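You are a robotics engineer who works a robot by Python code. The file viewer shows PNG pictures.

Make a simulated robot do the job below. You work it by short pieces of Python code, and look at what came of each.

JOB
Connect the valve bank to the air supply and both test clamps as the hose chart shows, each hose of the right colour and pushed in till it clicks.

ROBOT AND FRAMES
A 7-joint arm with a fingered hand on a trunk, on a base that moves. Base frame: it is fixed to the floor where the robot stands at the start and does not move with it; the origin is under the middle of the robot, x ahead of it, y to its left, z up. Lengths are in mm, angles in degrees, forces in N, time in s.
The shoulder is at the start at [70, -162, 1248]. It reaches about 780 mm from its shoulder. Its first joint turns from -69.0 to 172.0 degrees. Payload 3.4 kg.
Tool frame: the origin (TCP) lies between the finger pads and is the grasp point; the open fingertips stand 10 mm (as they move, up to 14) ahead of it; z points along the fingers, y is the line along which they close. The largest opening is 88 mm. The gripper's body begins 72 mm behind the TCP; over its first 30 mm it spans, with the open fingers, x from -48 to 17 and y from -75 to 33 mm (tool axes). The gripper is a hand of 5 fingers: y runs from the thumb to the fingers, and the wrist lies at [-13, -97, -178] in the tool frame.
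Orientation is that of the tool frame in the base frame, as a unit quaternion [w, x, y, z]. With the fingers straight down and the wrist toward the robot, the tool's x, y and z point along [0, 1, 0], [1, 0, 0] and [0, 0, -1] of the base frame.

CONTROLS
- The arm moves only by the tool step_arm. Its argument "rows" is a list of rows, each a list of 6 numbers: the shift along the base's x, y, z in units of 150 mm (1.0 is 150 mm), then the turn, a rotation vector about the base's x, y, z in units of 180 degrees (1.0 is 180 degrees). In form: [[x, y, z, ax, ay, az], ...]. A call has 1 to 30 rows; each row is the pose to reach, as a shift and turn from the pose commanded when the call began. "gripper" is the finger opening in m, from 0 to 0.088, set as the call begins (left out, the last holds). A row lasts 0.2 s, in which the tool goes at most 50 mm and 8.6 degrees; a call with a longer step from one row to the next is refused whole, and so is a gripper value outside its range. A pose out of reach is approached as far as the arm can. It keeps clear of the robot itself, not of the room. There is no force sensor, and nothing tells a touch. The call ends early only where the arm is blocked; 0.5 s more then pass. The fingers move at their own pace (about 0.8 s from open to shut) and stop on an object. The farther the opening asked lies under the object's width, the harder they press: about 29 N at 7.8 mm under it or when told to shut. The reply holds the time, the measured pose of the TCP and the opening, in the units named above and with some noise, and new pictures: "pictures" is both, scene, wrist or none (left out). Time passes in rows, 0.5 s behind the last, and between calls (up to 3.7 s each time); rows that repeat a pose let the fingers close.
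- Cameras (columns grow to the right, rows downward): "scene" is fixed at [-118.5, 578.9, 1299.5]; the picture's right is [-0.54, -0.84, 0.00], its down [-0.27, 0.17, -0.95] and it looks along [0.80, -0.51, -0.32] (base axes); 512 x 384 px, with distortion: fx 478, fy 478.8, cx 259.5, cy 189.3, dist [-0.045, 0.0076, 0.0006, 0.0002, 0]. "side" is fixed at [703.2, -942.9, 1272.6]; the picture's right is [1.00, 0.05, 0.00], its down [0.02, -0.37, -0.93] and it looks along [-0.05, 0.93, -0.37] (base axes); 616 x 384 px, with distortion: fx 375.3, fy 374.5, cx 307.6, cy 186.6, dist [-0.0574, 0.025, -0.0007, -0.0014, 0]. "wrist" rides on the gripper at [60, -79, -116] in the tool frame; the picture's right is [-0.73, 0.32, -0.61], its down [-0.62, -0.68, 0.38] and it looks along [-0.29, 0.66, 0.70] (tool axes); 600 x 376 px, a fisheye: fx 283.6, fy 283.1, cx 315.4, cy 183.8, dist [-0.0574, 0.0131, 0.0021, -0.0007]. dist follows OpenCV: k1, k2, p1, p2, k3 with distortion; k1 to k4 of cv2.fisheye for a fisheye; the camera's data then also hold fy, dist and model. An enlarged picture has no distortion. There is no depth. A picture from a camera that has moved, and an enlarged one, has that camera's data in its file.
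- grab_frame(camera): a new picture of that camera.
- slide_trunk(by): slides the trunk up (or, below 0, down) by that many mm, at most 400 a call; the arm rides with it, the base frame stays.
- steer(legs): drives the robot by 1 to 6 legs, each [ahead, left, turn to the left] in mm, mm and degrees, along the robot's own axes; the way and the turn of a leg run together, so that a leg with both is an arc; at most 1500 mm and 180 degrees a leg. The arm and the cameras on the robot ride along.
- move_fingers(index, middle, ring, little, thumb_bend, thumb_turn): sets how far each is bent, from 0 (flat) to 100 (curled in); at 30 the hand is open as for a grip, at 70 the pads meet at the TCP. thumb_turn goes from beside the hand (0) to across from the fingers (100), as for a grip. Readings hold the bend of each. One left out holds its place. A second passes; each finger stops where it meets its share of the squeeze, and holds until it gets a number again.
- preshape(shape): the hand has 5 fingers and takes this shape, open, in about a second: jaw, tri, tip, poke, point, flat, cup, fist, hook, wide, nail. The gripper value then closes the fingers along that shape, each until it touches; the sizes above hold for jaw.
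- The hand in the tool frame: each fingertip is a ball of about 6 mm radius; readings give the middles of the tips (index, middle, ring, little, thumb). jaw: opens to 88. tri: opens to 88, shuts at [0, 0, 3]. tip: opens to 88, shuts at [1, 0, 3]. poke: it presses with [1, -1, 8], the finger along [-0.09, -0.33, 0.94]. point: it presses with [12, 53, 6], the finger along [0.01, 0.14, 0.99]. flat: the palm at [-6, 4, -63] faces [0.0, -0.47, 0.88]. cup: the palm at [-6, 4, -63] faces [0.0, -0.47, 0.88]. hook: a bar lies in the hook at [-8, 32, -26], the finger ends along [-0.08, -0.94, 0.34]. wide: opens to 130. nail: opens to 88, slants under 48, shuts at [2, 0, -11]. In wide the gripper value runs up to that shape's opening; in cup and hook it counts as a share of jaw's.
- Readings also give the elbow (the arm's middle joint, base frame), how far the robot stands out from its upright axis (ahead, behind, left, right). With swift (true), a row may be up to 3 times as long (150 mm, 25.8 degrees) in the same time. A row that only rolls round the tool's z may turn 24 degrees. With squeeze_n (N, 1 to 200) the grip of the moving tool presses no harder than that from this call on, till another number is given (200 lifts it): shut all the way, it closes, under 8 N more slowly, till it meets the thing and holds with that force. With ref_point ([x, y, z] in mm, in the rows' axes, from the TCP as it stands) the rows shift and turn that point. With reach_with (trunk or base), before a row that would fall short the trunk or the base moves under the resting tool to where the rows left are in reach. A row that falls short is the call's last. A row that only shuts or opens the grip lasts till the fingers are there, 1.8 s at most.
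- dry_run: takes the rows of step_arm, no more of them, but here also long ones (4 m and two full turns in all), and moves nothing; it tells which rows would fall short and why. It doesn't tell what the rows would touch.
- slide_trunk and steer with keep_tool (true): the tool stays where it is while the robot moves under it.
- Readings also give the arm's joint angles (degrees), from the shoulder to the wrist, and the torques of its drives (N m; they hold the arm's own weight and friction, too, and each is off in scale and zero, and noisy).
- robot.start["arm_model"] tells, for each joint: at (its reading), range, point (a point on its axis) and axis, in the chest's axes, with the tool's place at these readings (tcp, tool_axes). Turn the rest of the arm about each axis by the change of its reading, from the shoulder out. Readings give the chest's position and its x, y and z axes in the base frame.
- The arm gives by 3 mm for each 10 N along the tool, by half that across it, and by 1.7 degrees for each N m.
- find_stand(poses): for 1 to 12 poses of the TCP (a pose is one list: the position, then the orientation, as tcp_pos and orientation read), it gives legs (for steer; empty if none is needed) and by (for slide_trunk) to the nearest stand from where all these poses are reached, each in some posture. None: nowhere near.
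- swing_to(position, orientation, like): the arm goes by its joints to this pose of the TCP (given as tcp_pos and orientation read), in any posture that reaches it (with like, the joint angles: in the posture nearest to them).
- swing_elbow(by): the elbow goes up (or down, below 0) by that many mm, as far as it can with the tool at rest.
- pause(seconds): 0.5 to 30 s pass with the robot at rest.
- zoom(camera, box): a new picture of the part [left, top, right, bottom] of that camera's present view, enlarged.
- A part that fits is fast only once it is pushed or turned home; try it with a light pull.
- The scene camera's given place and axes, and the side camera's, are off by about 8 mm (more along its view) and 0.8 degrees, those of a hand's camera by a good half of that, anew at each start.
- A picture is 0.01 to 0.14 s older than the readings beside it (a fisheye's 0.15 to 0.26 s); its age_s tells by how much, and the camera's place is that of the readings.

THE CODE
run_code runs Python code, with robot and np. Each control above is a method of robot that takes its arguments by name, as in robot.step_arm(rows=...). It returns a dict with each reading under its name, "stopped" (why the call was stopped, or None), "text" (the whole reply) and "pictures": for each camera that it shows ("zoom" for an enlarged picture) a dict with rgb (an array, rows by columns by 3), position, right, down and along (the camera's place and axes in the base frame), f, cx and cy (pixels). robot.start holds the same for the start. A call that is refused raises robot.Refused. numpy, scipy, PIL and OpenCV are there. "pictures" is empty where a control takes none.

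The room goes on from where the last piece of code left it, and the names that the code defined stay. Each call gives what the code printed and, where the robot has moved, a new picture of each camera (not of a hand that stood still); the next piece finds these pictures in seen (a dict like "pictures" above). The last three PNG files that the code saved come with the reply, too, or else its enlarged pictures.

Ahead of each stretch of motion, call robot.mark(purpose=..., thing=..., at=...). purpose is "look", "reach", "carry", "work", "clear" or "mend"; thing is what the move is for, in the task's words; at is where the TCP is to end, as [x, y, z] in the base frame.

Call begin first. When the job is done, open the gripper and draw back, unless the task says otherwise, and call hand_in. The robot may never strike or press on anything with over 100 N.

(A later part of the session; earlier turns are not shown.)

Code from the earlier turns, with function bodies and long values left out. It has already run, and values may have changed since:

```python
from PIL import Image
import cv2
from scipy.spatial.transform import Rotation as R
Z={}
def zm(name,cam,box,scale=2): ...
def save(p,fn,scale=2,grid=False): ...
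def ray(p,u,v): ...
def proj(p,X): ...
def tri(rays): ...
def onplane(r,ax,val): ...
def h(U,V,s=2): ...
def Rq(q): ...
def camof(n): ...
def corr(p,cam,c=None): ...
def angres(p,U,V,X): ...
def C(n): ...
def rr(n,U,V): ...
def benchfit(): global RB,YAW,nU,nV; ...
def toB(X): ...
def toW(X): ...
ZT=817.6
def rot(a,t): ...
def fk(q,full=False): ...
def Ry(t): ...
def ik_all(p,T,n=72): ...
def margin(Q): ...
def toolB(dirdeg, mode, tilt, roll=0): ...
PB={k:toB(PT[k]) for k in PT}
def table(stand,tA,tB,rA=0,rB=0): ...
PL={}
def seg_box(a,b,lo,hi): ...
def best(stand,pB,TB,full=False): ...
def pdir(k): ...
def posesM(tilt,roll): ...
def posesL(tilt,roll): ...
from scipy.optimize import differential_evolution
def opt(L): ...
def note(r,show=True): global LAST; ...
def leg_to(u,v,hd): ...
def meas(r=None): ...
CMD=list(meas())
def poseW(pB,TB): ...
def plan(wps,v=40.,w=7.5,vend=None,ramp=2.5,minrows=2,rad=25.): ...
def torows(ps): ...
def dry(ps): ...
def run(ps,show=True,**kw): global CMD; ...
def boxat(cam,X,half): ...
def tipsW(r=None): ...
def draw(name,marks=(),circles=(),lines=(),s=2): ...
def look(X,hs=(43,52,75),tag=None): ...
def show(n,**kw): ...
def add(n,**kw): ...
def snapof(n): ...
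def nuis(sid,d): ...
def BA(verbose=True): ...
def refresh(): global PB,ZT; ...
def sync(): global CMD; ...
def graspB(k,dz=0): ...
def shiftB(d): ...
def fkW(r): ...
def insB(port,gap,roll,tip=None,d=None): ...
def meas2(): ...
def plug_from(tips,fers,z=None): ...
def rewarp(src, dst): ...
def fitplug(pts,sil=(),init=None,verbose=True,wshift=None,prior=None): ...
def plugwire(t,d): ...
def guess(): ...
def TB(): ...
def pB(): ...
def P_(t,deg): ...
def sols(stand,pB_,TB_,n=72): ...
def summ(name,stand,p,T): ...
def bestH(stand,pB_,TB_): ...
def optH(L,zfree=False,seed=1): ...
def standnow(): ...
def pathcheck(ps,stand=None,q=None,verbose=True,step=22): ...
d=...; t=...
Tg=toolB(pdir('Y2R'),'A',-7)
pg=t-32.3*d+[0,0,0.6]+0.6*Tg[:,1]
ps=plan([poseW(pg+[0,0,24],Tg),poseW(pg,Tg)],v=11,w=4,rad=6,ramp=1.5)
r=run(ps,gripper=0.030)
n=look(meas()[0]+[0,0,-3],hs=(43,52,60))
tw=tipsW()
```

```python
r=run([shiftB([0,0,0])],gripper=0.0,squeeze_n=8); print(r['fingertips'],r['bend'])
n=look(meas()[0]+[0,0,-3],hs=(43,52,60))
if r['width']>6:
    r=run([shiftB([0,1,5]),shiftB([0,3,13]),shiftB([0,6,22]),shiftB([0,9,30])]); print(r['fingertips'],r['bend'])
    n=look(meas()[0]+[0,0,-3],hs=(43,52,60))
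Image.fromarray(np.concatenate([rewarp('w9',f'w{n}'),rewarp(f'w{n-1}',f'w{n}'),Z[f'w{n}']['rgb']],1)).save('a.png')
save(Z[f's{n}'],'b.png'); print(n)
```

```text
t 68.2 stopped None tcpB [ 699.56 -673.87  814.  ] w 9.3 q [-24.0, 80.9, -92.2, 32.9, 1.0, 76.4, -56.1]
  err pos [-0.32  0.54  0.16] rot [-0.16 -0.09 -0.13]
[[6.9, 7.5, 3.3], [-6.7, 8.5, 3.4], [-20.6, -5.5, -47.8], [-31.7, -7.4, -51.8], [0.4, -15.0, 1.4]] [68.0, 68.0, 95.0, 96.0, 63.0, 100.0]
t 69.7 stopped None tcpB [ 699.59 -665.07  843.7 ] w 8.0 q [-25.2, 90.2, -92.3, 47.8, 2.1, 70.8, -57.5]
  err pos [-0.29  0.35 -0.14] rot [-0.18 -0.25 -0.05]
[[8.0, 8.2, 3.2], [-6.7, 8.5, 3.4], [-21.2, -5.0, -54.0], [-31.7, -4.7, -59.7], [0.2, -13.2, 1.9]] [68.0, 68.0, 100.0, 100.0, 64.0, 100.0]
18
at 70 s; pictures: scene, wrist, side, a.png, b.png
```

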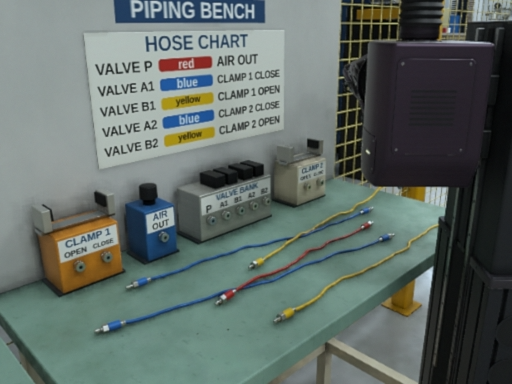

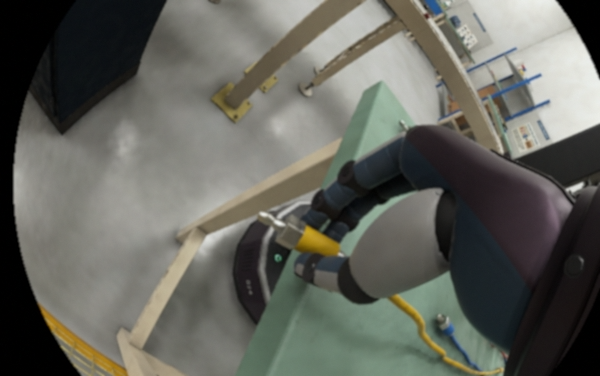

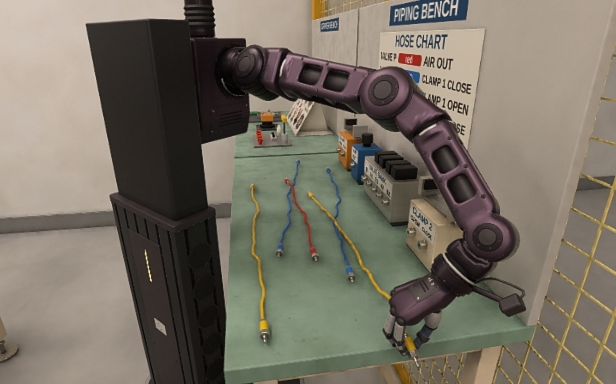

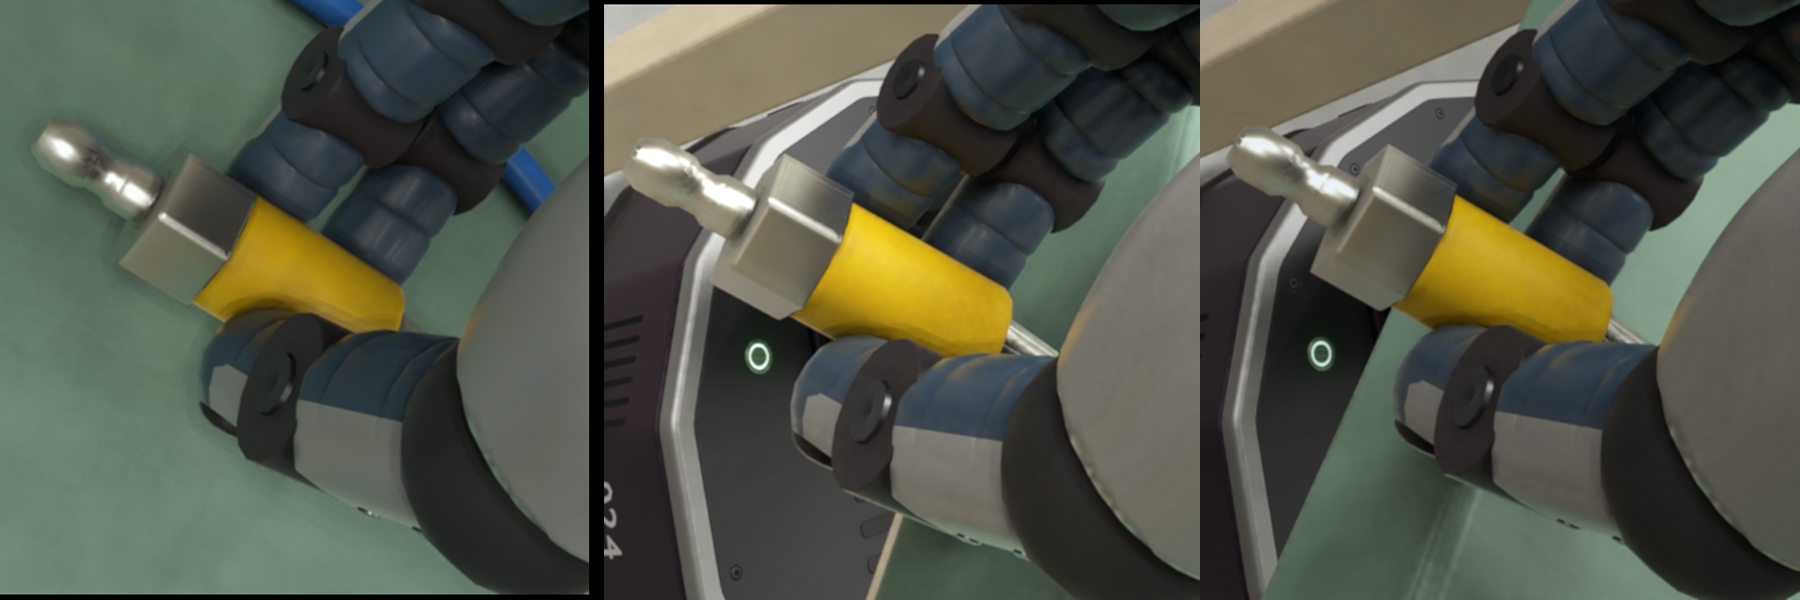

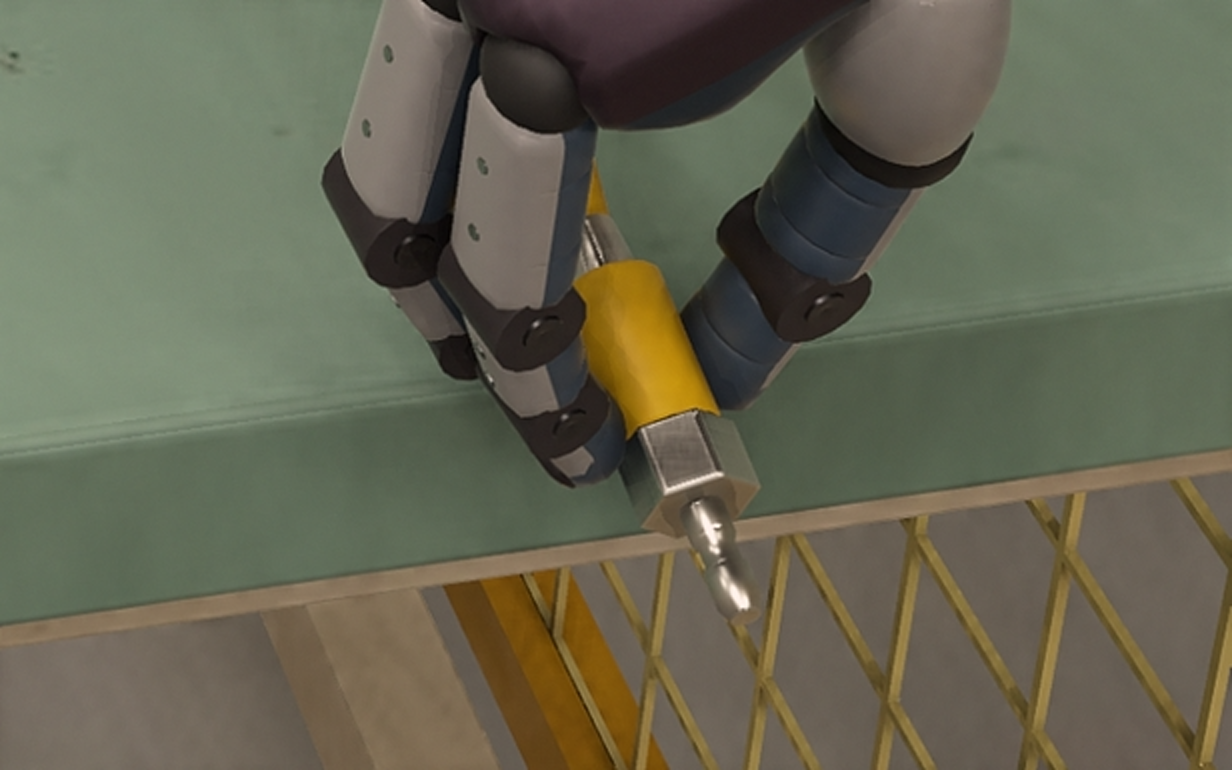

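```python
Ts=toolB(-88,'A',8); pS=np.array([712,-610,ZT+11.8])
robot.mark(purpose='mend',thing='lay the yellow plug back on the bench',at=[float(x) for x in toW(pS)])
ps=plan([poseW(pS+[-2,-6,17],Ts),poseW(pS,Ts)],v=14,w=4,rad=10,ramp=1.5)
dd=dry(ps)
r=run(ps); print(r['fingertips'])
robot.mark(purpose='clear',thing='yellow plug',at=[float(x) for x in toW(pS+[0,0,45])])
r=run([shiftB([0,0,0]),shiftB([0,0,0]),shiftB([0,0,8]),shiftB([0,0,25]),shiftB([0,0,42])],gripper=0.029)
save(zm('s_all','side',[220,150,560,384]),'a.png')
save(zm('c_mid','scene',[200,235,300,310]),'b.png')
save(zm('s_mid','side',[262,160,364,224]),'c.png')
```

```text
dry 7 every row is in reach
fingertips at the last pose, as now bent (base frame): [[822.0, -449.0, 831.0], [818.0, -435.0, 829.0], [826.0, -410.0, 883.0], [823.0, -400.0, 887.0], [841.0, -436.0, 831.0]]
t 71.5 stopped None tcpB [ 711.59 -610.47  832.  ] w 8.4 q [-27.4, 102.2, -74.0, 78.4, -27.6, 47.1, -21.8]
  err pos [-0.41 -0.47 -0.64] rot [-0.01  0.04 -0.03]
[[8.0, 8.2, 3.2], [-6.7, 8.5, 3.4], [-20.4, -5.1, -55.5], [-31.7, -4.7, -59.7], [0.2, -13.2, 1.9]]
t 74.0 stopped None tcpB [ 712.17 -609.27  875.2 ] w 28.5 q [-25.1, 109.5, -79.5, 83.9, -22.6, 47.2, -26.9]
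  err pos [0.17 0.73 0.56] rot [ 0.14 -0.13 -0.02]
at 74 s; pictures: scene, wrist, side, a.png, b.png, c.png
```

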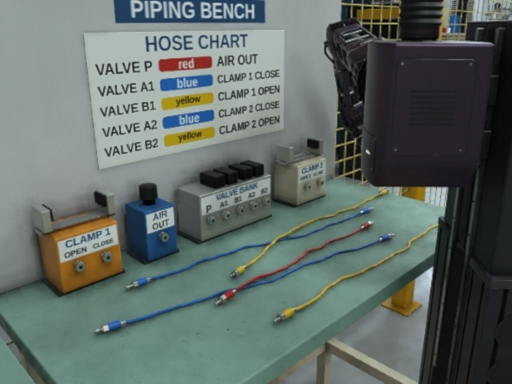

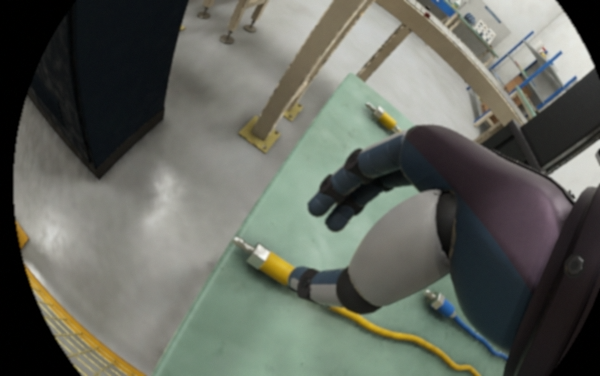

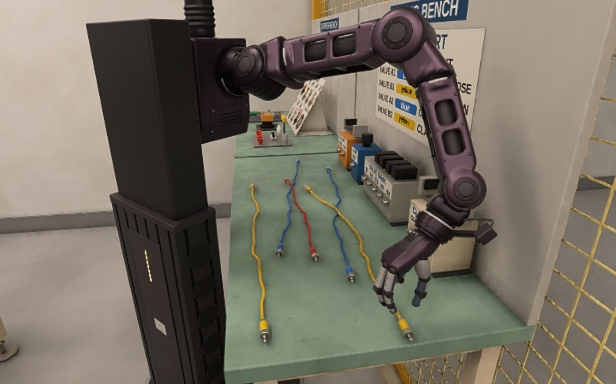

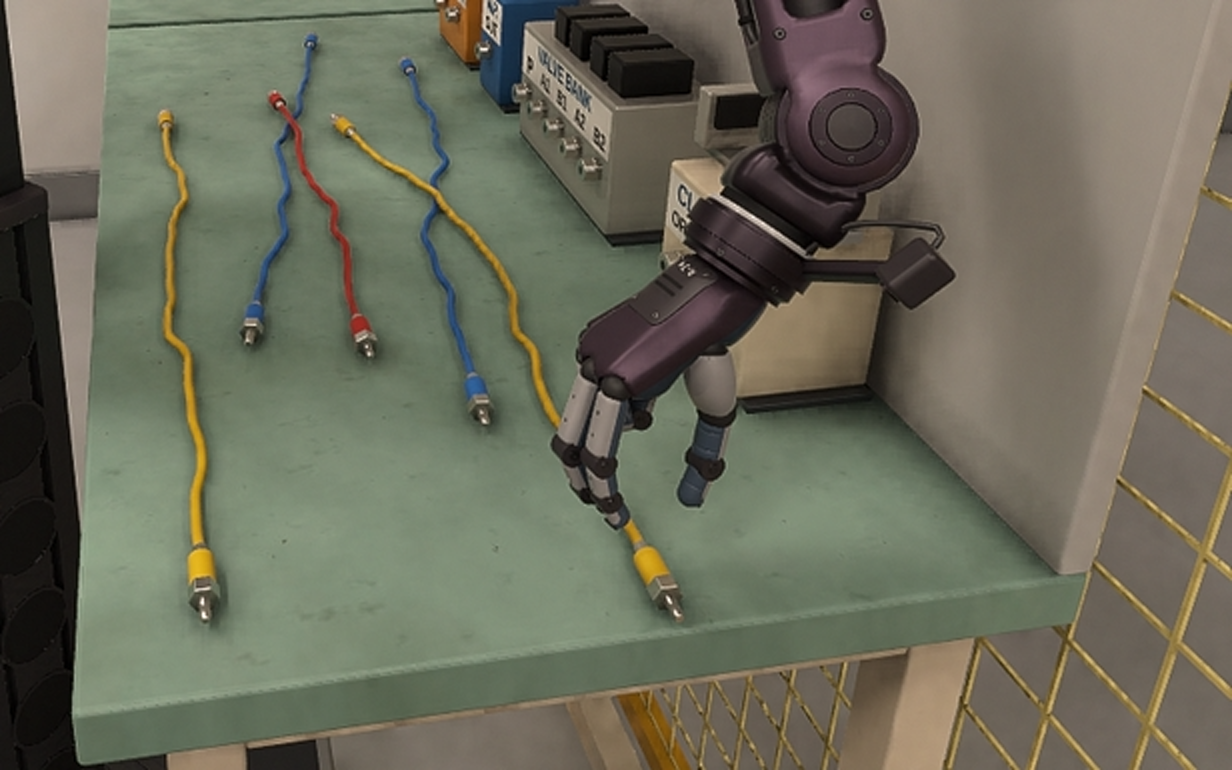

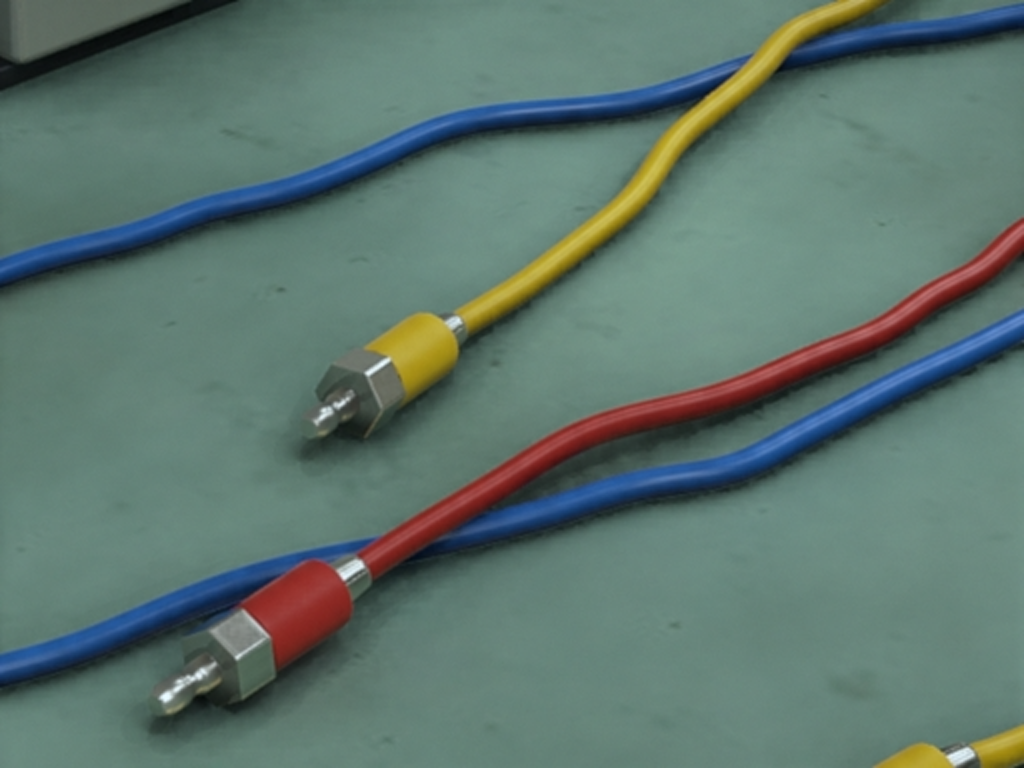

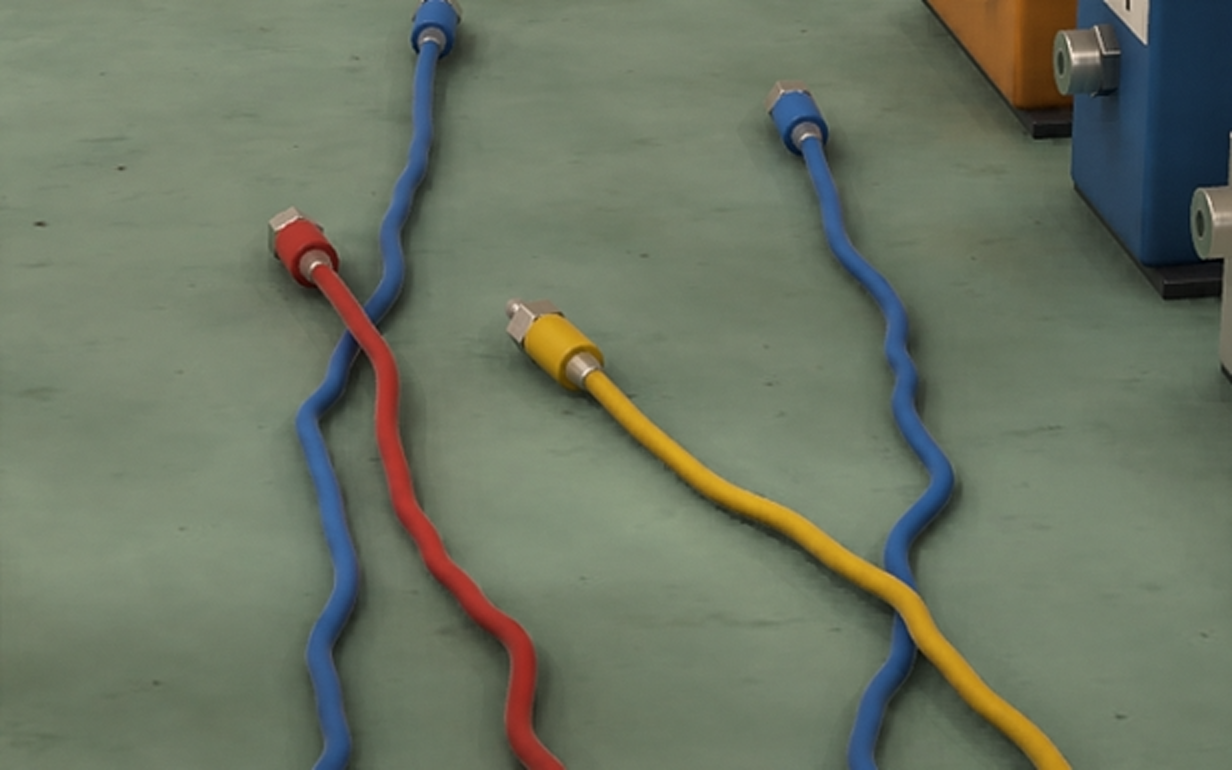

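```python
PL['Y2L']=plug_from([('c_mid',311,428)],[('c_mid',461,324),('s_mid',591,377)])
print('Ba near RL',[toB(onplane(rr('c_mid',*q),2,ZT+3))[:2].round(0).tolist() for q in ((100,635),(200,598),(260,575),(330,556),(470,535),(600,495))])
print('RL',PL['RL'])
def topview(fn='a.png',cams=('scene','side'),zz=3,marks=()):
    us=np.arange(900,420,-.8); vs=np.arange(440,-680,-.8); U,V=np.meshgrid(us,vs,indexing='ij')
    X=toW(np.stack([U.ravel(),V.ravel(),np.full(U.size,ZT+zz)],1)); ims=[]
    for cam in cams:
        boxes={'scene':[[0,215,256,384],[180,160,490,384]],'side':[[225,150,420,270],[220,230,480,384]]}[cam]
        im=np.zeros(U.shape+(3,),np.uint8)
        for b in boxes[::-1] if cam=='scene' else boxes[::-1]:
            z=corr(robot.zoom(camera=cam,box=b)['pictures']['zoom'],cam); D=X-z['position']; zc=D@z['along']
            mx=(z['f']*(D@z['right'])/zc+z['cx']).reshape(U.shape).astype(np.float32); my=(z['f']*(D@z['down'])/zc+z['cy']).reshape(U.shape).astype(np.float32)
            w=cv2.remap(z['rgb'],mx,my,cv2.INTER_CUBIC); H,W=z['rgb'].shape[:2]; ok=(mx>1)&(my>1)&(mx<W-2)&(my<H-2); im[ok]=w[ok]
        for u in range(500,900,100):
            y=int((900-u)/.8); cv2.line(im,(0,y),(im.shape[1],y),(255,255,255),1); cv2.putText(im,str(u),(2,y-3),0,.45,(255,255,255),1)
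        for v in range(-600,401,100):
            x=int((440-v)/.8); cv2.line(im,(x,0),(x,im.shape[0]),(255,255,255),1); cv2.putText(im,str(v),(x+2,im.shape[0]-5),0,.45,(255,255,255),1)
        ims.append(im)
    Image.fromarray(np.concatenate(ims,0)).save(fn)
topview()
```

```text
tip [656.    44.92 829.34] fer [667.82  -5.14 828.92] len 51.4 dir 103.3 pitch 0.5
Ba near RL [[633.0, 115.0], [630.0, 95.0], [629.0, 81.0], [624.0, 68.0], [611.0, 44.0], [605.0, 17.0]]
RL (array([603.59, 126.13, 826.56]), array([-0.06,  0.99, -0.1 ]))
at 74 s; pictures: a.png
```

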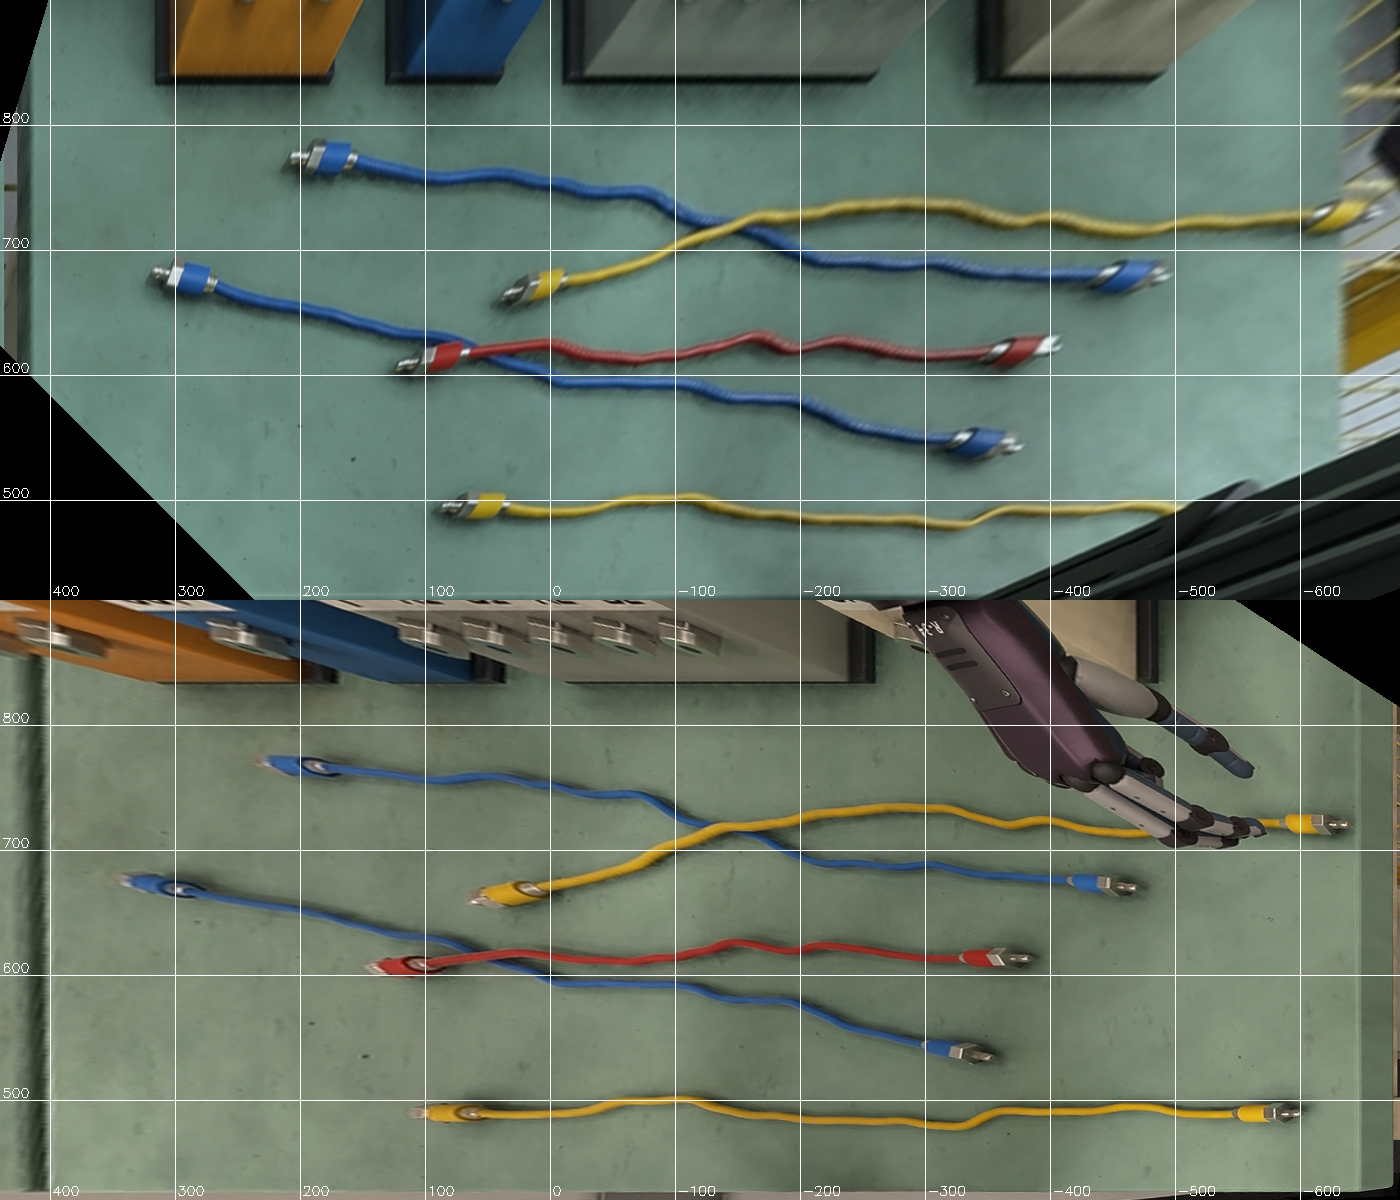

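```python
TIP0=np.array([32.8,-2.6,6.6])
def blocked(stand,X):
    u,v,hd,zs=stand; Rh=rot(np.array([0,0,1.]),np.radians(hd)); c=toB(C('c_mid')['position'])
    P=(c[None]+np.linspace(0,1,120)[:,None]*(np.array(X)-c)[None]-[u,v,zs])@Rh
    d1=np.linalg.norm(np.maximum(0,np.maximum(np.array([-60,-110,-150])-P,P-np.array([155,110,90]))),axis=1).min()
    d2=np.linalg.norm(np.maximum(0,np.maximum(np.array([-200,-110,-1500])-P,P-np.array([-20,110,120]))),axis=1).min()
    return min(d1,d2)
def optS(L,views,seed=1,zb=(1150,1450),lam=0.0):
    s0=standnow()
    def one(s,alts): return max((bestH(s,p,T)[0],i) for i,(p,T) in enumerate(alts))
    def f(s):
        if min(np.hypot(s[0]-472,s[1]-362),np.hypot(s[0]-482,s[1]+602))<318: return 200
        b=min(blocked(s,X) for X in views)
        return -min(min(one(s,a)[0] for k,a in L),b-10)+lam*np.hypot(s[0]-s0[0],s[1]-s0[1])
    r=differential_evolution(f,[(120,362),(-300,260),(-30,60),zb],popsize=6,maxiter=18,seed=seed,polish=False)
    print(np.round(r.x),{k:(round(one(r.x,a)[0]),one(r.x,a)[1]) for k,a in L},'view',round(min(blocked(r.x,X) for X in views)))
    return r.x
GD=33.
LG=[(k,[graspB(k)]) for k in ('Y2L','BbL','RL','BaL')]+[(k,[insB(k,-14,ro) for ro in (20,32)]) for k in ('C1O','C1C','AIR')]
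views=[PB[k] for k in ('C1O','C1C','AIR')]+[graspB(k)[0] for k in ('BbL','RL')]
for sd in (1,2,3): optS(LG,views,sd)
```

```text
[ 158.  231.   48. 1173.] {'Y2L': (19, 0), 'BbL': (12, 0), 'RL': (6, 0), 'BaL': (6, 0), 'C1O': (13, 1), 'C1C': (11, 1), 'AIR': (38, 1)} view 21
[ 146.  188.   13. 1155.] {'Y2L': (31, 0), 'BbL': (29, 0), 'RL': (9, 0), 'BaL': (16, 0), 'C1O': (12, 1), 'C1C': (15, 1), 'AIR': (16, 1)} view 31
[ 231.   82.    6. 1152.] {'Y2L': (10, 0), 'BbL': (22, 0), 'RL': (6, 0), 'BaL': (8, 0), 'C1O': (7, 1), 'C1C': (16, 1), 'AIR': (17, 1)} view 63
at 74 s; pictures: none, as the robot has not moved
```

```python
res_=[]
for u in (120,160,200,240):
  for v in (60,110,160,210):
    if np.hypot(u-472,v-362)<318: continue
    for hd in (0,12,25,40):
      for zs in (1150,1202,1260,1320):
        s=(u,v,hd,zs); m=[]
        for k,a in LG:
            m.append(max(bestH(s,p,T)[0] for p,T in a[-1:]))
            if m[-1]<4: break
        else: res_.append((min(m),s,np.round(m),round(min(blocked(s,X) for X in views))))
res_.sort(key=lambda x:-x[0])
print([k for k,a in LG])
for x in res_[:22]: print(x[1:])
```

```text
['Y2L', 'BbL', 'RL', 'BaL', 'C1O', 'C1C', 'AIR']
((120, 210, 25, 1150), array([34., 28., 11., 13., 14., 15., 15.]), 34)
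((120, 210, 40, 1150), array([33., 24., 10., 11., 16., 15., 14.]), 49)
((120, 160, 25, 1150), array([29., 29., 10., 15., 12., 15., 16.]), 72)
((160, 210, 12, 1150), array([31., 27.,  8., 15., 16., 17., 17.]), 5)
((160, 160, 12, 1150), array([26., 26.,  7., 16., 12., 16., 18.]), 44)
((200, 160, 0, 1150), array([23., 26.,  7., 14.,  9., 15., 18.]), 24)
((120, 60, 40, 1150), array([13., 26.,  7., 14.,  9., 13., 14.]), 164)
((240, 110, 0, 1150), array([12., 23.,  6.,  7.,  6., 14., 18.]), 42)
((200, 110, 12, 1150), array([14., 21.,  5., 14., 13., 15., 17.]), 57)
((160, 110, 25, 1150), array([18., 24.,  4., 12., 14., 15., 16.]), 85)
((160, 210, 40, 1150), array([26., 19.,  4.,  4., 15., 14.,  7.]), 23)
((120, 160, 40, 1150), array([25., 24.,  4., 10., 14., 16., 14.]), 87)
at 74 s; pictures: none, as the robot has not moved
```

```python
def plan(wps,v=40.,w=7.5,ramp=2.5,minrows=2,rad=25.,start=None):
    c0=start or CMD
    P=np.array([c0[0]]+[p for p,_ in wps]); RV=[np.zeros(3)]
    for _,r_ in wps:
        a=(r_*c0[1].inv()).as_rotvec(); na=np.linalg.norm(a)
        if na>1e-6:
            b=a*(1-2*np.pi/na)
            if np.linalg.norm(b-RV[-1])<np.linalg.norm(a-RV[-1]): a=b
        RV.append(a)
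    X=np.concatenate([P/v,np.degrees(np.array(RV))/w],1)
    nrm=lambda D: np.maximum(np.linalg.norm(D[...,:3],axis=-1),np.linalg.norm(D[...,3:],axis=-1))
    seg=nrm(np.diff(X,axis=0))+1e-9
    pts=[X[0]]
    for i in range(1,len(X)-1):
        a=min(rad/v*(1 if i==1 else 2),0.48*seg[i-1]);b=min(rad/v*(1 if i==len(X)-2 else 2),0.48*seg[i])
        A=X[i]+(X[i-1]-X[i])*a/seg[i-1];B=X[i]+(X[i+1]-X[i])*b/seg[i]
        for t in np.linspace(0,1,9): pts.append((1-t)**2*A+2*t*(1-t)*X[i]+t*t*B)
    pts.append(X[-1]);pts=np.array(pts)
    s=np.concatenate([[0],np.cumsum(nrm(np.diff(pts,axis=0))+1e-9)]);L=s[-1]
    n=max(minrows,int(np.ceil(L+ramp)))
    k=np.arange(n)+.5; sp=np.minimum(1,np.minimum(k/max(ramp,.5),(n-k)/max(ramp,.5))); ss=np.cumsum(sp)/sp.sum()*L
    Y=np.stack([np.interp(ss,s,pts[:,j]) for j in range(6)],1)
    return [(y[:3]*v,R.from_rotvec(np.radians(y[3:]*w))*c0[1]) for y in Y]
def ridden(stand):
    s0=standnow(); Rz=R.from_euler('z',stand[2]-s0[2],degrees=True)
    p=Rz.apply(pB()-[s0[0],s0[1],s0[3]])+[stand[0],stand[1],stand[3]]
    return [toW(p),Rz*CMD[1]]
SL=(135,185,22,standnow()[3]); SL2=(135,185,22,1145)
s_=ridden(SL); print(toB(s_[0]))
p,T=graspB('Y2L')
for wp in ([520,-170,890,0,25],[560,-200,890,0,20],[600,-150,890,10,15],[480,-200,890,-10,30]):
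    q_=plan([poseW(wp[:3],toolB(wp[3],'A',8,wp[4])),poseW(p+[0,0,75],T)],v=44,w=8.3,rad=80,start=s_,ramp=2)
    val,out=pathcheck(q_,SL); print(wp,len(q_),np.round(out[-1][0]) if out else None)
print(bestH(SL2,p,T))
pI,TI=insB('C1O',10,32)
q_=plan([poseW(p+[0,0,50],T),poseW(pI+[-35,0,8],TI),poseW(pI,TI)],v=28,w=7,start=list(poseW(p,T)))
pathcheck(q_,SL2,bestH(SL2,p,T)[1],verbose=2);
```

```text
[ 305.08 -353.88  874.64]
path margin 16.8
[520, -170, 890, 0, 25] 29 [  -7.   86.  -15.  115. -128.   40. -127.]
path margin 20.1
[560, -200, 890, 0, 20] 29 [  -7.   86.  -15.  115. -128.   40. -127.]
path margin 20.5
[600, -150, 890, 10, 15] 28 [ -37.   98.    5.  115. -135.   29. -110.]
path margin 14.9
[480, -200, 890, -10, 30] 29 [  -7.   86.  -15.  115. -128.   40. -127.]
(np.float64(30.692852399893297), array([  14.61,   86.  ,  -40.85,  113.31, -132.16,   36.21, -122.78]))
path margin 11.3
1 [  -1.   85.  -23.  114. -130.   38. -126.] 36 [ 399. -213. 1106.]
2 [ -10.   86.  -11.  115. -128.   40. -127.] 33 [ 396. -215. 1113.]
3 [   2.   87.  -19.  118. -126.   46. -123.] 28 [ 401. -214. 1119.]
4 [  19.   82.  -32.  118. -128.   55. -116.] 26 [ 412. -205. 1099.]
5 [  35.   79.  -47.  118. -130.   60. -106.] 21 [ 428. -194. 1093.]
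6 [  45.   76.  -56.  117. -131.   66.  -98.] 15 [ 445. -181. 1088.]
7 [  61.   74.  -73.  116. -130.   68.  -87.] 13 [ 464. -167. 1098.]
8 [  73.   70.  -86.  115. -128.   70.  -78.] 11 [ 483. -151. 1109.]
9 [  89.   66. -104.  112. -125.   69.  -66.] 12 [ 503. -132. 1134.]
10 [  99.   60. -117.  110. -120.   66.  -56.] 15 [ 520. -108. 1159.]
11 [ 105.   53. -126.  107. -114.   63.  -47.] 18 [ 534.  -80. 1182.]
12 [ 106.   48. -128.  103. -109.   63.  -41.] 18 [ 543.  -57. 1191.]
13 [ 107.   44. -130.   99. -103.   62.  -36.] 17 [ 550.  -34. 1199.]
14 [ 105.   41. -127.   95.  -99.   64.  -32.] 17 [ 556.  -17. 1194.]
15 [ 106.   36. -129.   91.  -93.   63.  -28.] 18 [ 560.    6. 1200.]
16 [ 104.   33. -127.   86.  -89.   65.  -25.] 16 [ 564.   23. 1194.]
17 [ 104.   29. -129.   80.  -81.   64.  -22.] 17 [ 566.   46. 1197.]
18 [ 103.   24. -131.   70.  -73.   63.  -24.] 16 [ 567.   74. 1193.]
19 [ 101.   22. -131.   64.  -71.   64.  -28.] 16 [ 567.   83. 1183.]
20 [ 100.   21. -131.   61.  -70.   64.  -30.] 16 [ 568.   87. 1179.]
at 74 s; pictures: none, as the robot has not moved
```

```python
p,T=graspB('Y2L')
robot.mark(purpose='reach',thing='left plug of the rear yellow hose',at=[float(x) for x in toW(p)])
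leg=leg_to(135,185,22); print(leg)
r=note(robot.steer(legs=[leg])); print(r['robot x, y, heading'],standnow())
CMD=list(meas2())
for wp in ([580,-170,890,5,18],):
    ps=plan([poseW(wp[:3],toolB(wp[3],'A',8,wp[4])),poseW(p+[0,0,75],T)],v=44,w=8.3,rad=80,ramp=2)
    pathcheck(ps); dry(ps)
```

```text
[1.390310756957889, 418.17031634078523, -21.090396486115992]
t 77.0 stopped None tcpB [ 305.42 -354.32  875.1 ] w 28.5 q [-25.2, 109.6, -79.4, 84.1, -22.7, 47.1, -26.7]
[92.7, 211.6, 34.1] (np.float64(136.80542946850392), np.float64(183.2545073604963), np.float64(21.49039648611599), np.float64(1203.3))
path margin 19.9
dry 29 would fall short: row 24 (row 24: joint 1 at its end (1 is at the shoulder); short by 10.0 mm and 197.0 degrees; another posture of the arm reaches the last pose; with reach_with the robot looks for a place from which the rows are in reach)
fingertips at the last pose, as now bent (base frame): [[663.0, 173.0, 903.0], [668.0, 160.0, 901.0], [653.0, 130.0, 950.0], [657.0, 120.0, 954.0], [628.0, 148.0, 903.0]]
at 77 s; pictures: scene, wrist, side
```

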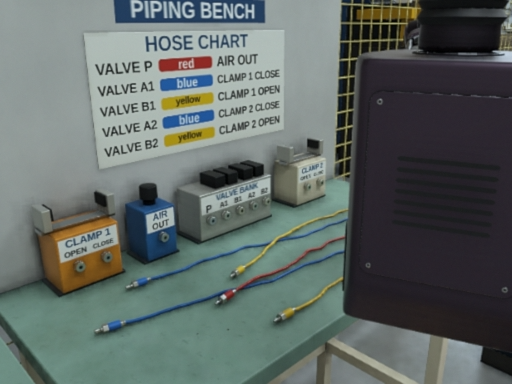

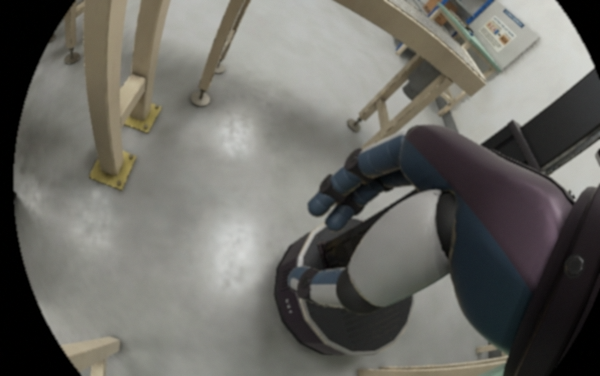

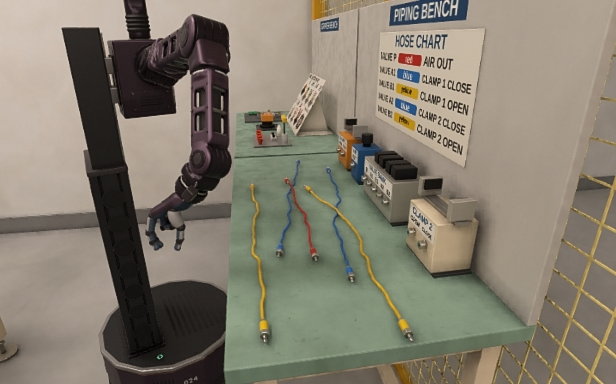

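```python
def torows(ps):
    out=[];prev=np.zeros(3)
    for p_,r_ in ps:
        a=(r_*CMD[1].inv()).as_rotvec(); na=np.linalg.norm(a)
        if na>1e-6:
            b=a*(1-2*np.pi/na)
            if np.linalg.norm(b-prev)<np.linalg.norm(a-prev): a=b
        prev=a; out.append([float(x) for x in list((p_-CMD[0])/150)+list(a/np.pi)])
    return out
dd=dry(ps)
if 'every row' in dd['text']:
    r=run(ps,gripper=0.028)
    r=note(robot.slide_trunk(by=-57)); CMD[0]=CMD[0]+[0,0,-57]; print(standnow(),toB(meas2()[0]-CMD[0]),r['fingertips'])
    n=look(meas()[0]+[0,0,-10],hs=(43,52,75)); tw=tipsW()
    show(n,circles=[(tw[0],5.7),(tw[1],5.7),(tw[4],6.6)],marks=[toW(PL['Y2L'][0])]); print(n,toB(tw),p)
```

```text
dry 29 every row is in reach
fingertips at the last pose, as now bent (base frame): [[663.0, 173.0, 903.0], [668.0, 160.0, 901.0], [653.0, 130.0, 950.0], [657.0, 120.0, 954.0], [628.0, 148.0, 903.0]]
t 83.7 stopped None tcpB [666.7   11.53 905.6 ] w 27.7 q [-50.5, 143.8, -21.9, 115.2, -45.7, -31.4, -164.5]
  err pos [ 2.72 -1.36 -1.24] rot [-0.09 -0.26  0.05]
t 85.0 stopped None tcpB [665.93  12.22 849.3 ] w 27.7 q [-50.2, 142.9, -21.3, 115.2, -44.7, -30.7, -166.3]
(np.float64(137.84940188993758), np.float64(185.1728716593942), np.float64(21.49039648611599), np.float64(1145.9)) [ 1.8  -0.24 -0.62] [[7.4, 20.4, 3.9], [-6.9, 19.8, 3.8], [-20.4, -5.4, -47.2], [-31.0, -7.3, -52.1], [0.2, -21.1, 3.5]]
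19 [[683.98  24.58 846.53]
 [686.67  10.64 844.67]
 [666.65 -15.01 893.25]
 [667.37 -26.32 896.65]
 [645.26   8.01 845.78]] [663.97  12.89 831.84]
at 85 s; pictures: scene, wrist, side, a.png, b.png, c.png
```

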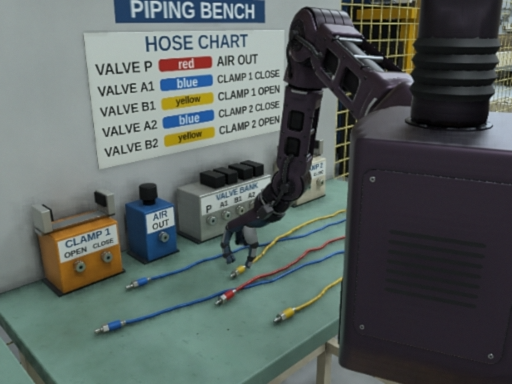

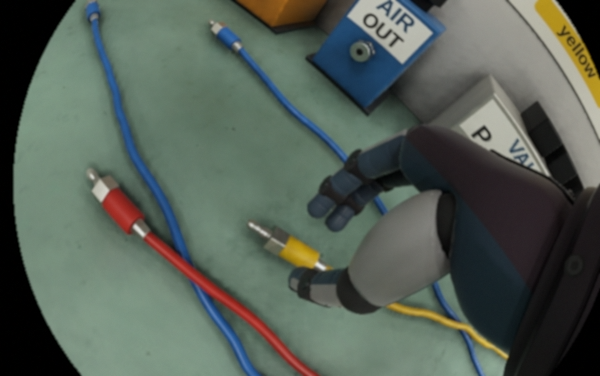

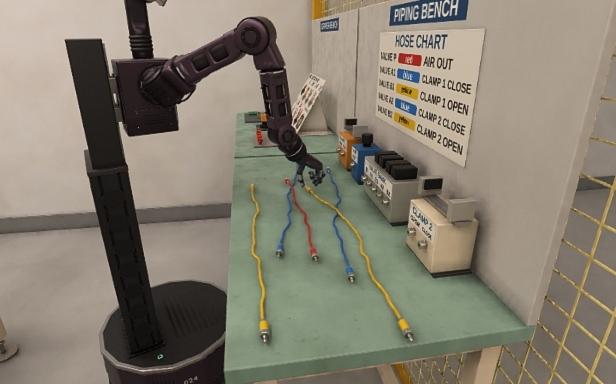

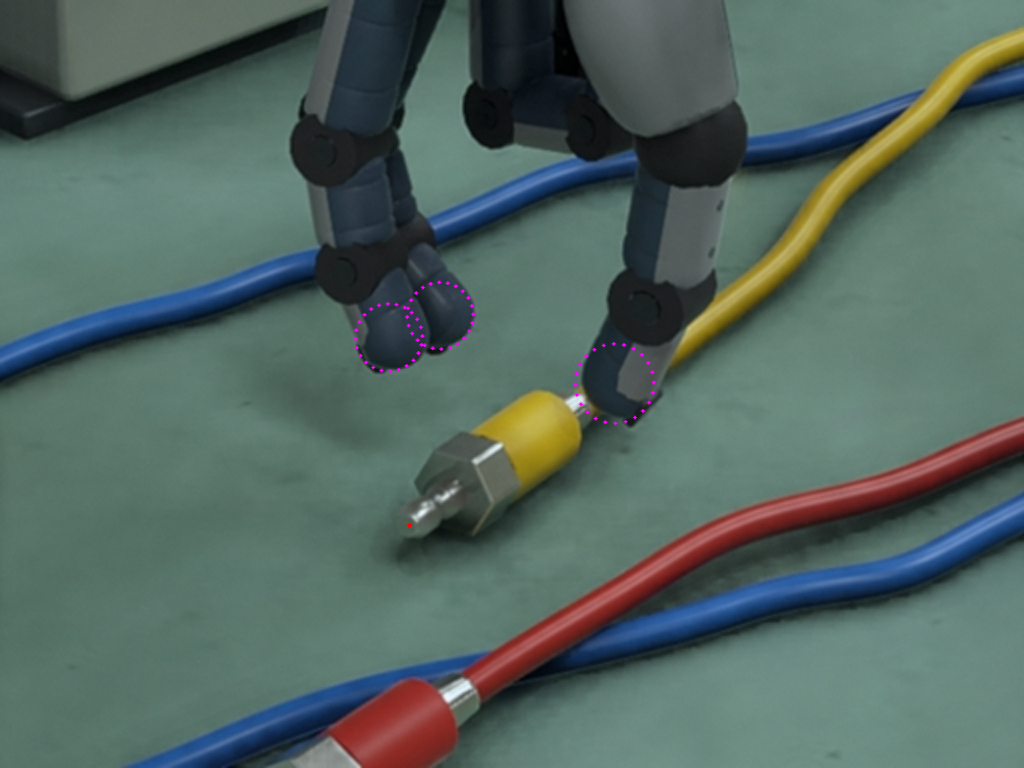

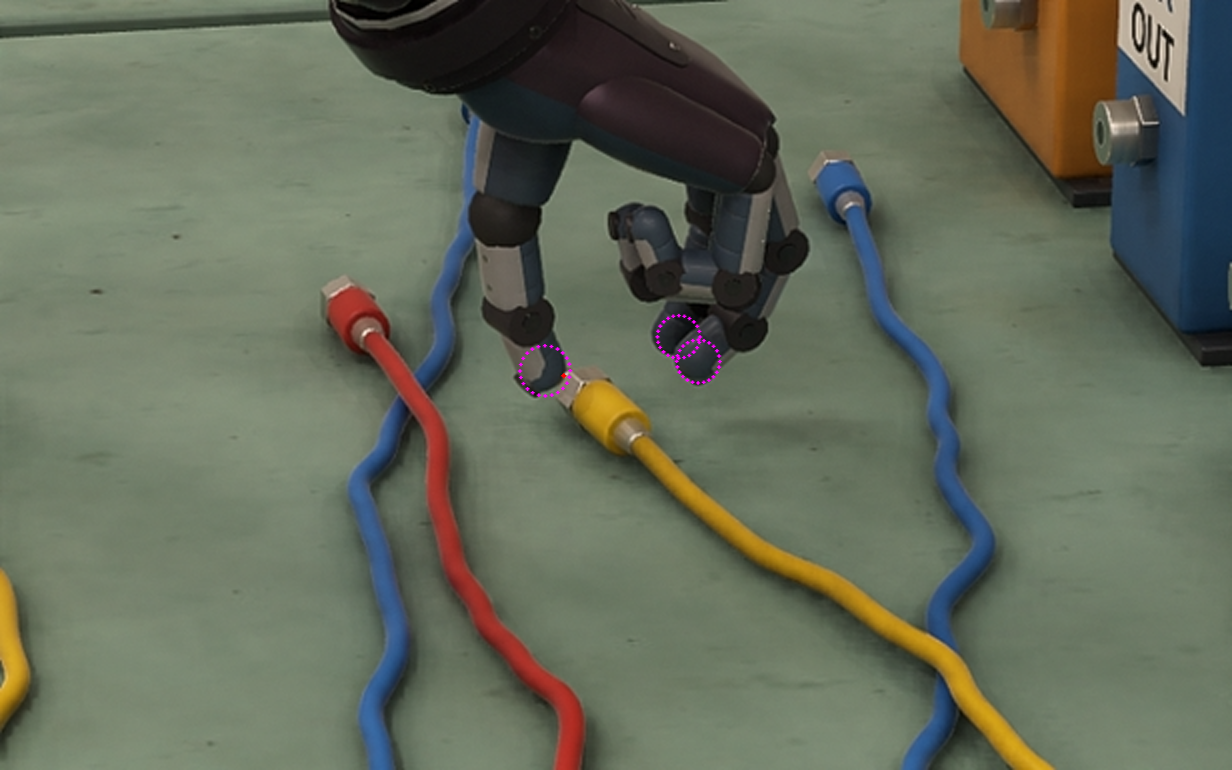

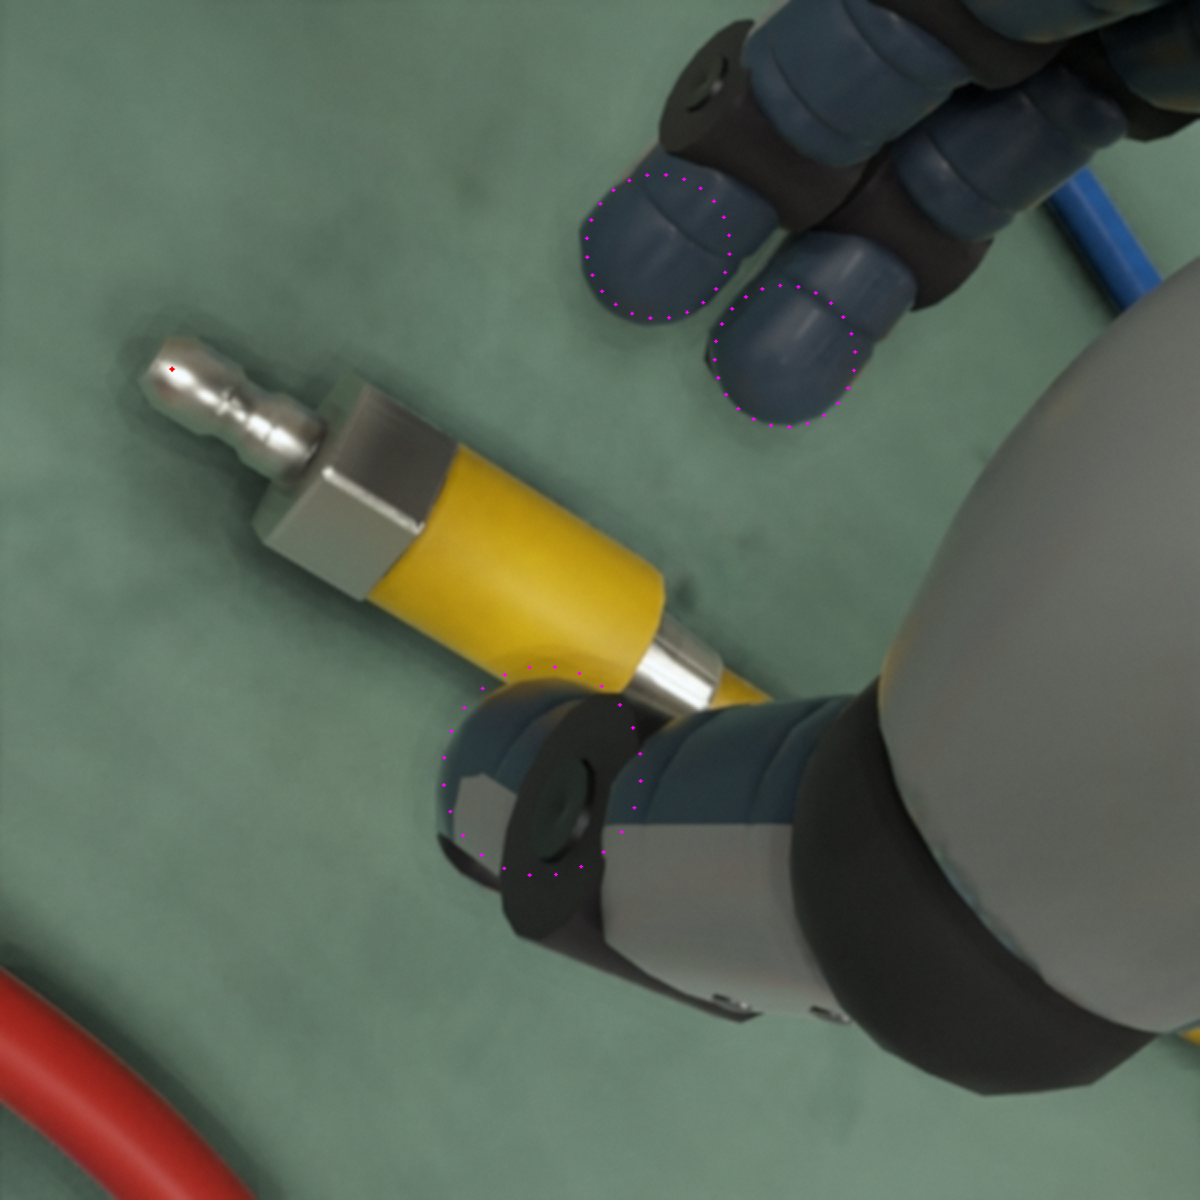

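```python
CMD[0]=CMD[0]+toW(np.array([2.0,-0.6,-0.5]))
p,T=graspB('Y2L'); p=p+[0,0.6,-0.8]
def carryplan(p,T,port,roll,gap=10,mid=None,lift=45,v=28,w=7,start=None,back=35):
    pI,TI=insB(port,gap,roll)
    wps=[poseW(p+[0,0,lift],T)]+([poseW(*m) for m in mid] if mid else [])+[poseW(pI+[-back,0,8],TI),poseW(pI,TI)]
    return plan(wps,v=v,w=w,start=start or list(poseW(p,T)))
for roll in (20,32):
    q_=[poseW(p,T)]+carryplan(p,T,'C1O',roll)+[poseW(*insB('C1O',-17,roll))]
    print(roll,len(q_)); pathcheck(q_,verbose=1); dry(q_)
pathcheck(q_,verbose=2);
```

```text
20 22
path margin -998.4
dry 22 would fall short: row 6, 7, 8, 9, 10, 11, 12, 13, 14, 15, 16, 17, 18, 19, 20, 21, 22 (row 6: joint 2, 7 at its end (1 is at the shoulder); short by 16.0 mm and 6.0 degrees; another posture of the arm reaches the last pose; with reach_with the robot looks for a place from which the rows are in reach)
fingertips at the last pose, as now bent (base frame): [[732.0, 423.0, 867.0], [719.0, 420.0, 865.0], [697.0, 423.0, 920.0], [686.0, 421.0, 923.0], [717.0, 459.0, 881.0]]
32 22
path margin -998.1
dry 22 would fall short: row 6, 7, 8, 9, 10, 11, 12, 13, 14, 15, 16, 17, 18, 19, 20, 21, 22 (row 6: joint 2, 7 at its end (1 is at the shoulder); short by 6.0 mm and 2.0 degrees; another posture of the arm reaches the last pose; with reach_with the robot looks for a place from which the rows are in reach)
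fingertips at the last pose, as now bent (base frame): [[732.0, 425.0, 863.0], [718.0, 423.0, 861.0], [699.0, 415.0, 916.0], [688.0, 411.0, 920.0], [717.0, 457.0, 885.0]]
path margin -998.1
1 [  -4.   81.  -18.  114. -131.   41. -129.] 36 [ 395. -214. 1088.]
2 [  -6.   81.  -16.  114. -130.   42. -129.] 34 [ 394. -215. 1090.]
3 [  -4.   86.  -18.  116. -128.   41. -127.] 30 [ 398. -216. 1112.]
4 [  14.   86.  -32.  118. -127.   46. -121.] 26 [ 405. -213. 1116.]
5 [  23.   81.  -36.  118. -129.   55. -114.] 26 [ 415. -204. 1096.]
6 [  36.   78.  -49.  118. -131.   61. -105.] 20 [ 431. -193. 1090.]
7 [  57.   76.  -70.  117. -131.   64.  -94.] 17 [ 452. -180. 1099.]
8 [  71.   73.  -85.  116. -130.   66.  -84.] 15 [ 471. -166. 1110.]
9 [  89.   68. -106.  115. -127.   65.  -72.] 16 [ 493. -147. 1135.]
10 [ 100.   62. -119.  112. -123.   63.  -61.] 18 [ 512. -123. 1160.]
11 [ 107.   56. -129.  110. -118.   61.  -51.] 18 [ 527.  -96. 1184.]
12 [ 104.   53. -125.  107. -115.   64.  -46.] 17 [ 537.  -80. 1180.]
13 [ 105.   48. -127.  103. -110.   63.  -40.] 18 [ 546.  -57. 1189.]
14 [ 106.   43. -129.  100. -104.   62.  -35.] 18 [ 553.  -34. 1197.]
15 [ 105.   40. -126.   95. -100.   64.  -31.] 17 [ 559.  -18. 1193.]
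16 [ 105.   36. -129.   91.  -93.   63.  -27.] 18 [ 563.    5. 1199.]
17 [ 104.   33. -126.   86.  -89.   65.  -24.] 16 [ 566.   22. 1194.]
18 [ 104.   28. -128.   80.  -82.   64.  -22.] 17 [ 568.   45. 1197.]
19 [ 103.   23. -131.   71.  -74.   63.  -23.] 16 [ 568.   72. 1193.]
20 [ 101.   21. -131.   64.  -72.   64.  -28.] 16 [ 569.   82. 1183.]
21 [ 100.   21. -130.   62.  -71.   64.  -29.] 17 [ 569.   85. 1180.]
22 [  97.   17. -130.   48.  -67.   67.  -38.] 14 [ 568.  106. 1162.]
at 85 s; pictures: scene, wrist, side
```

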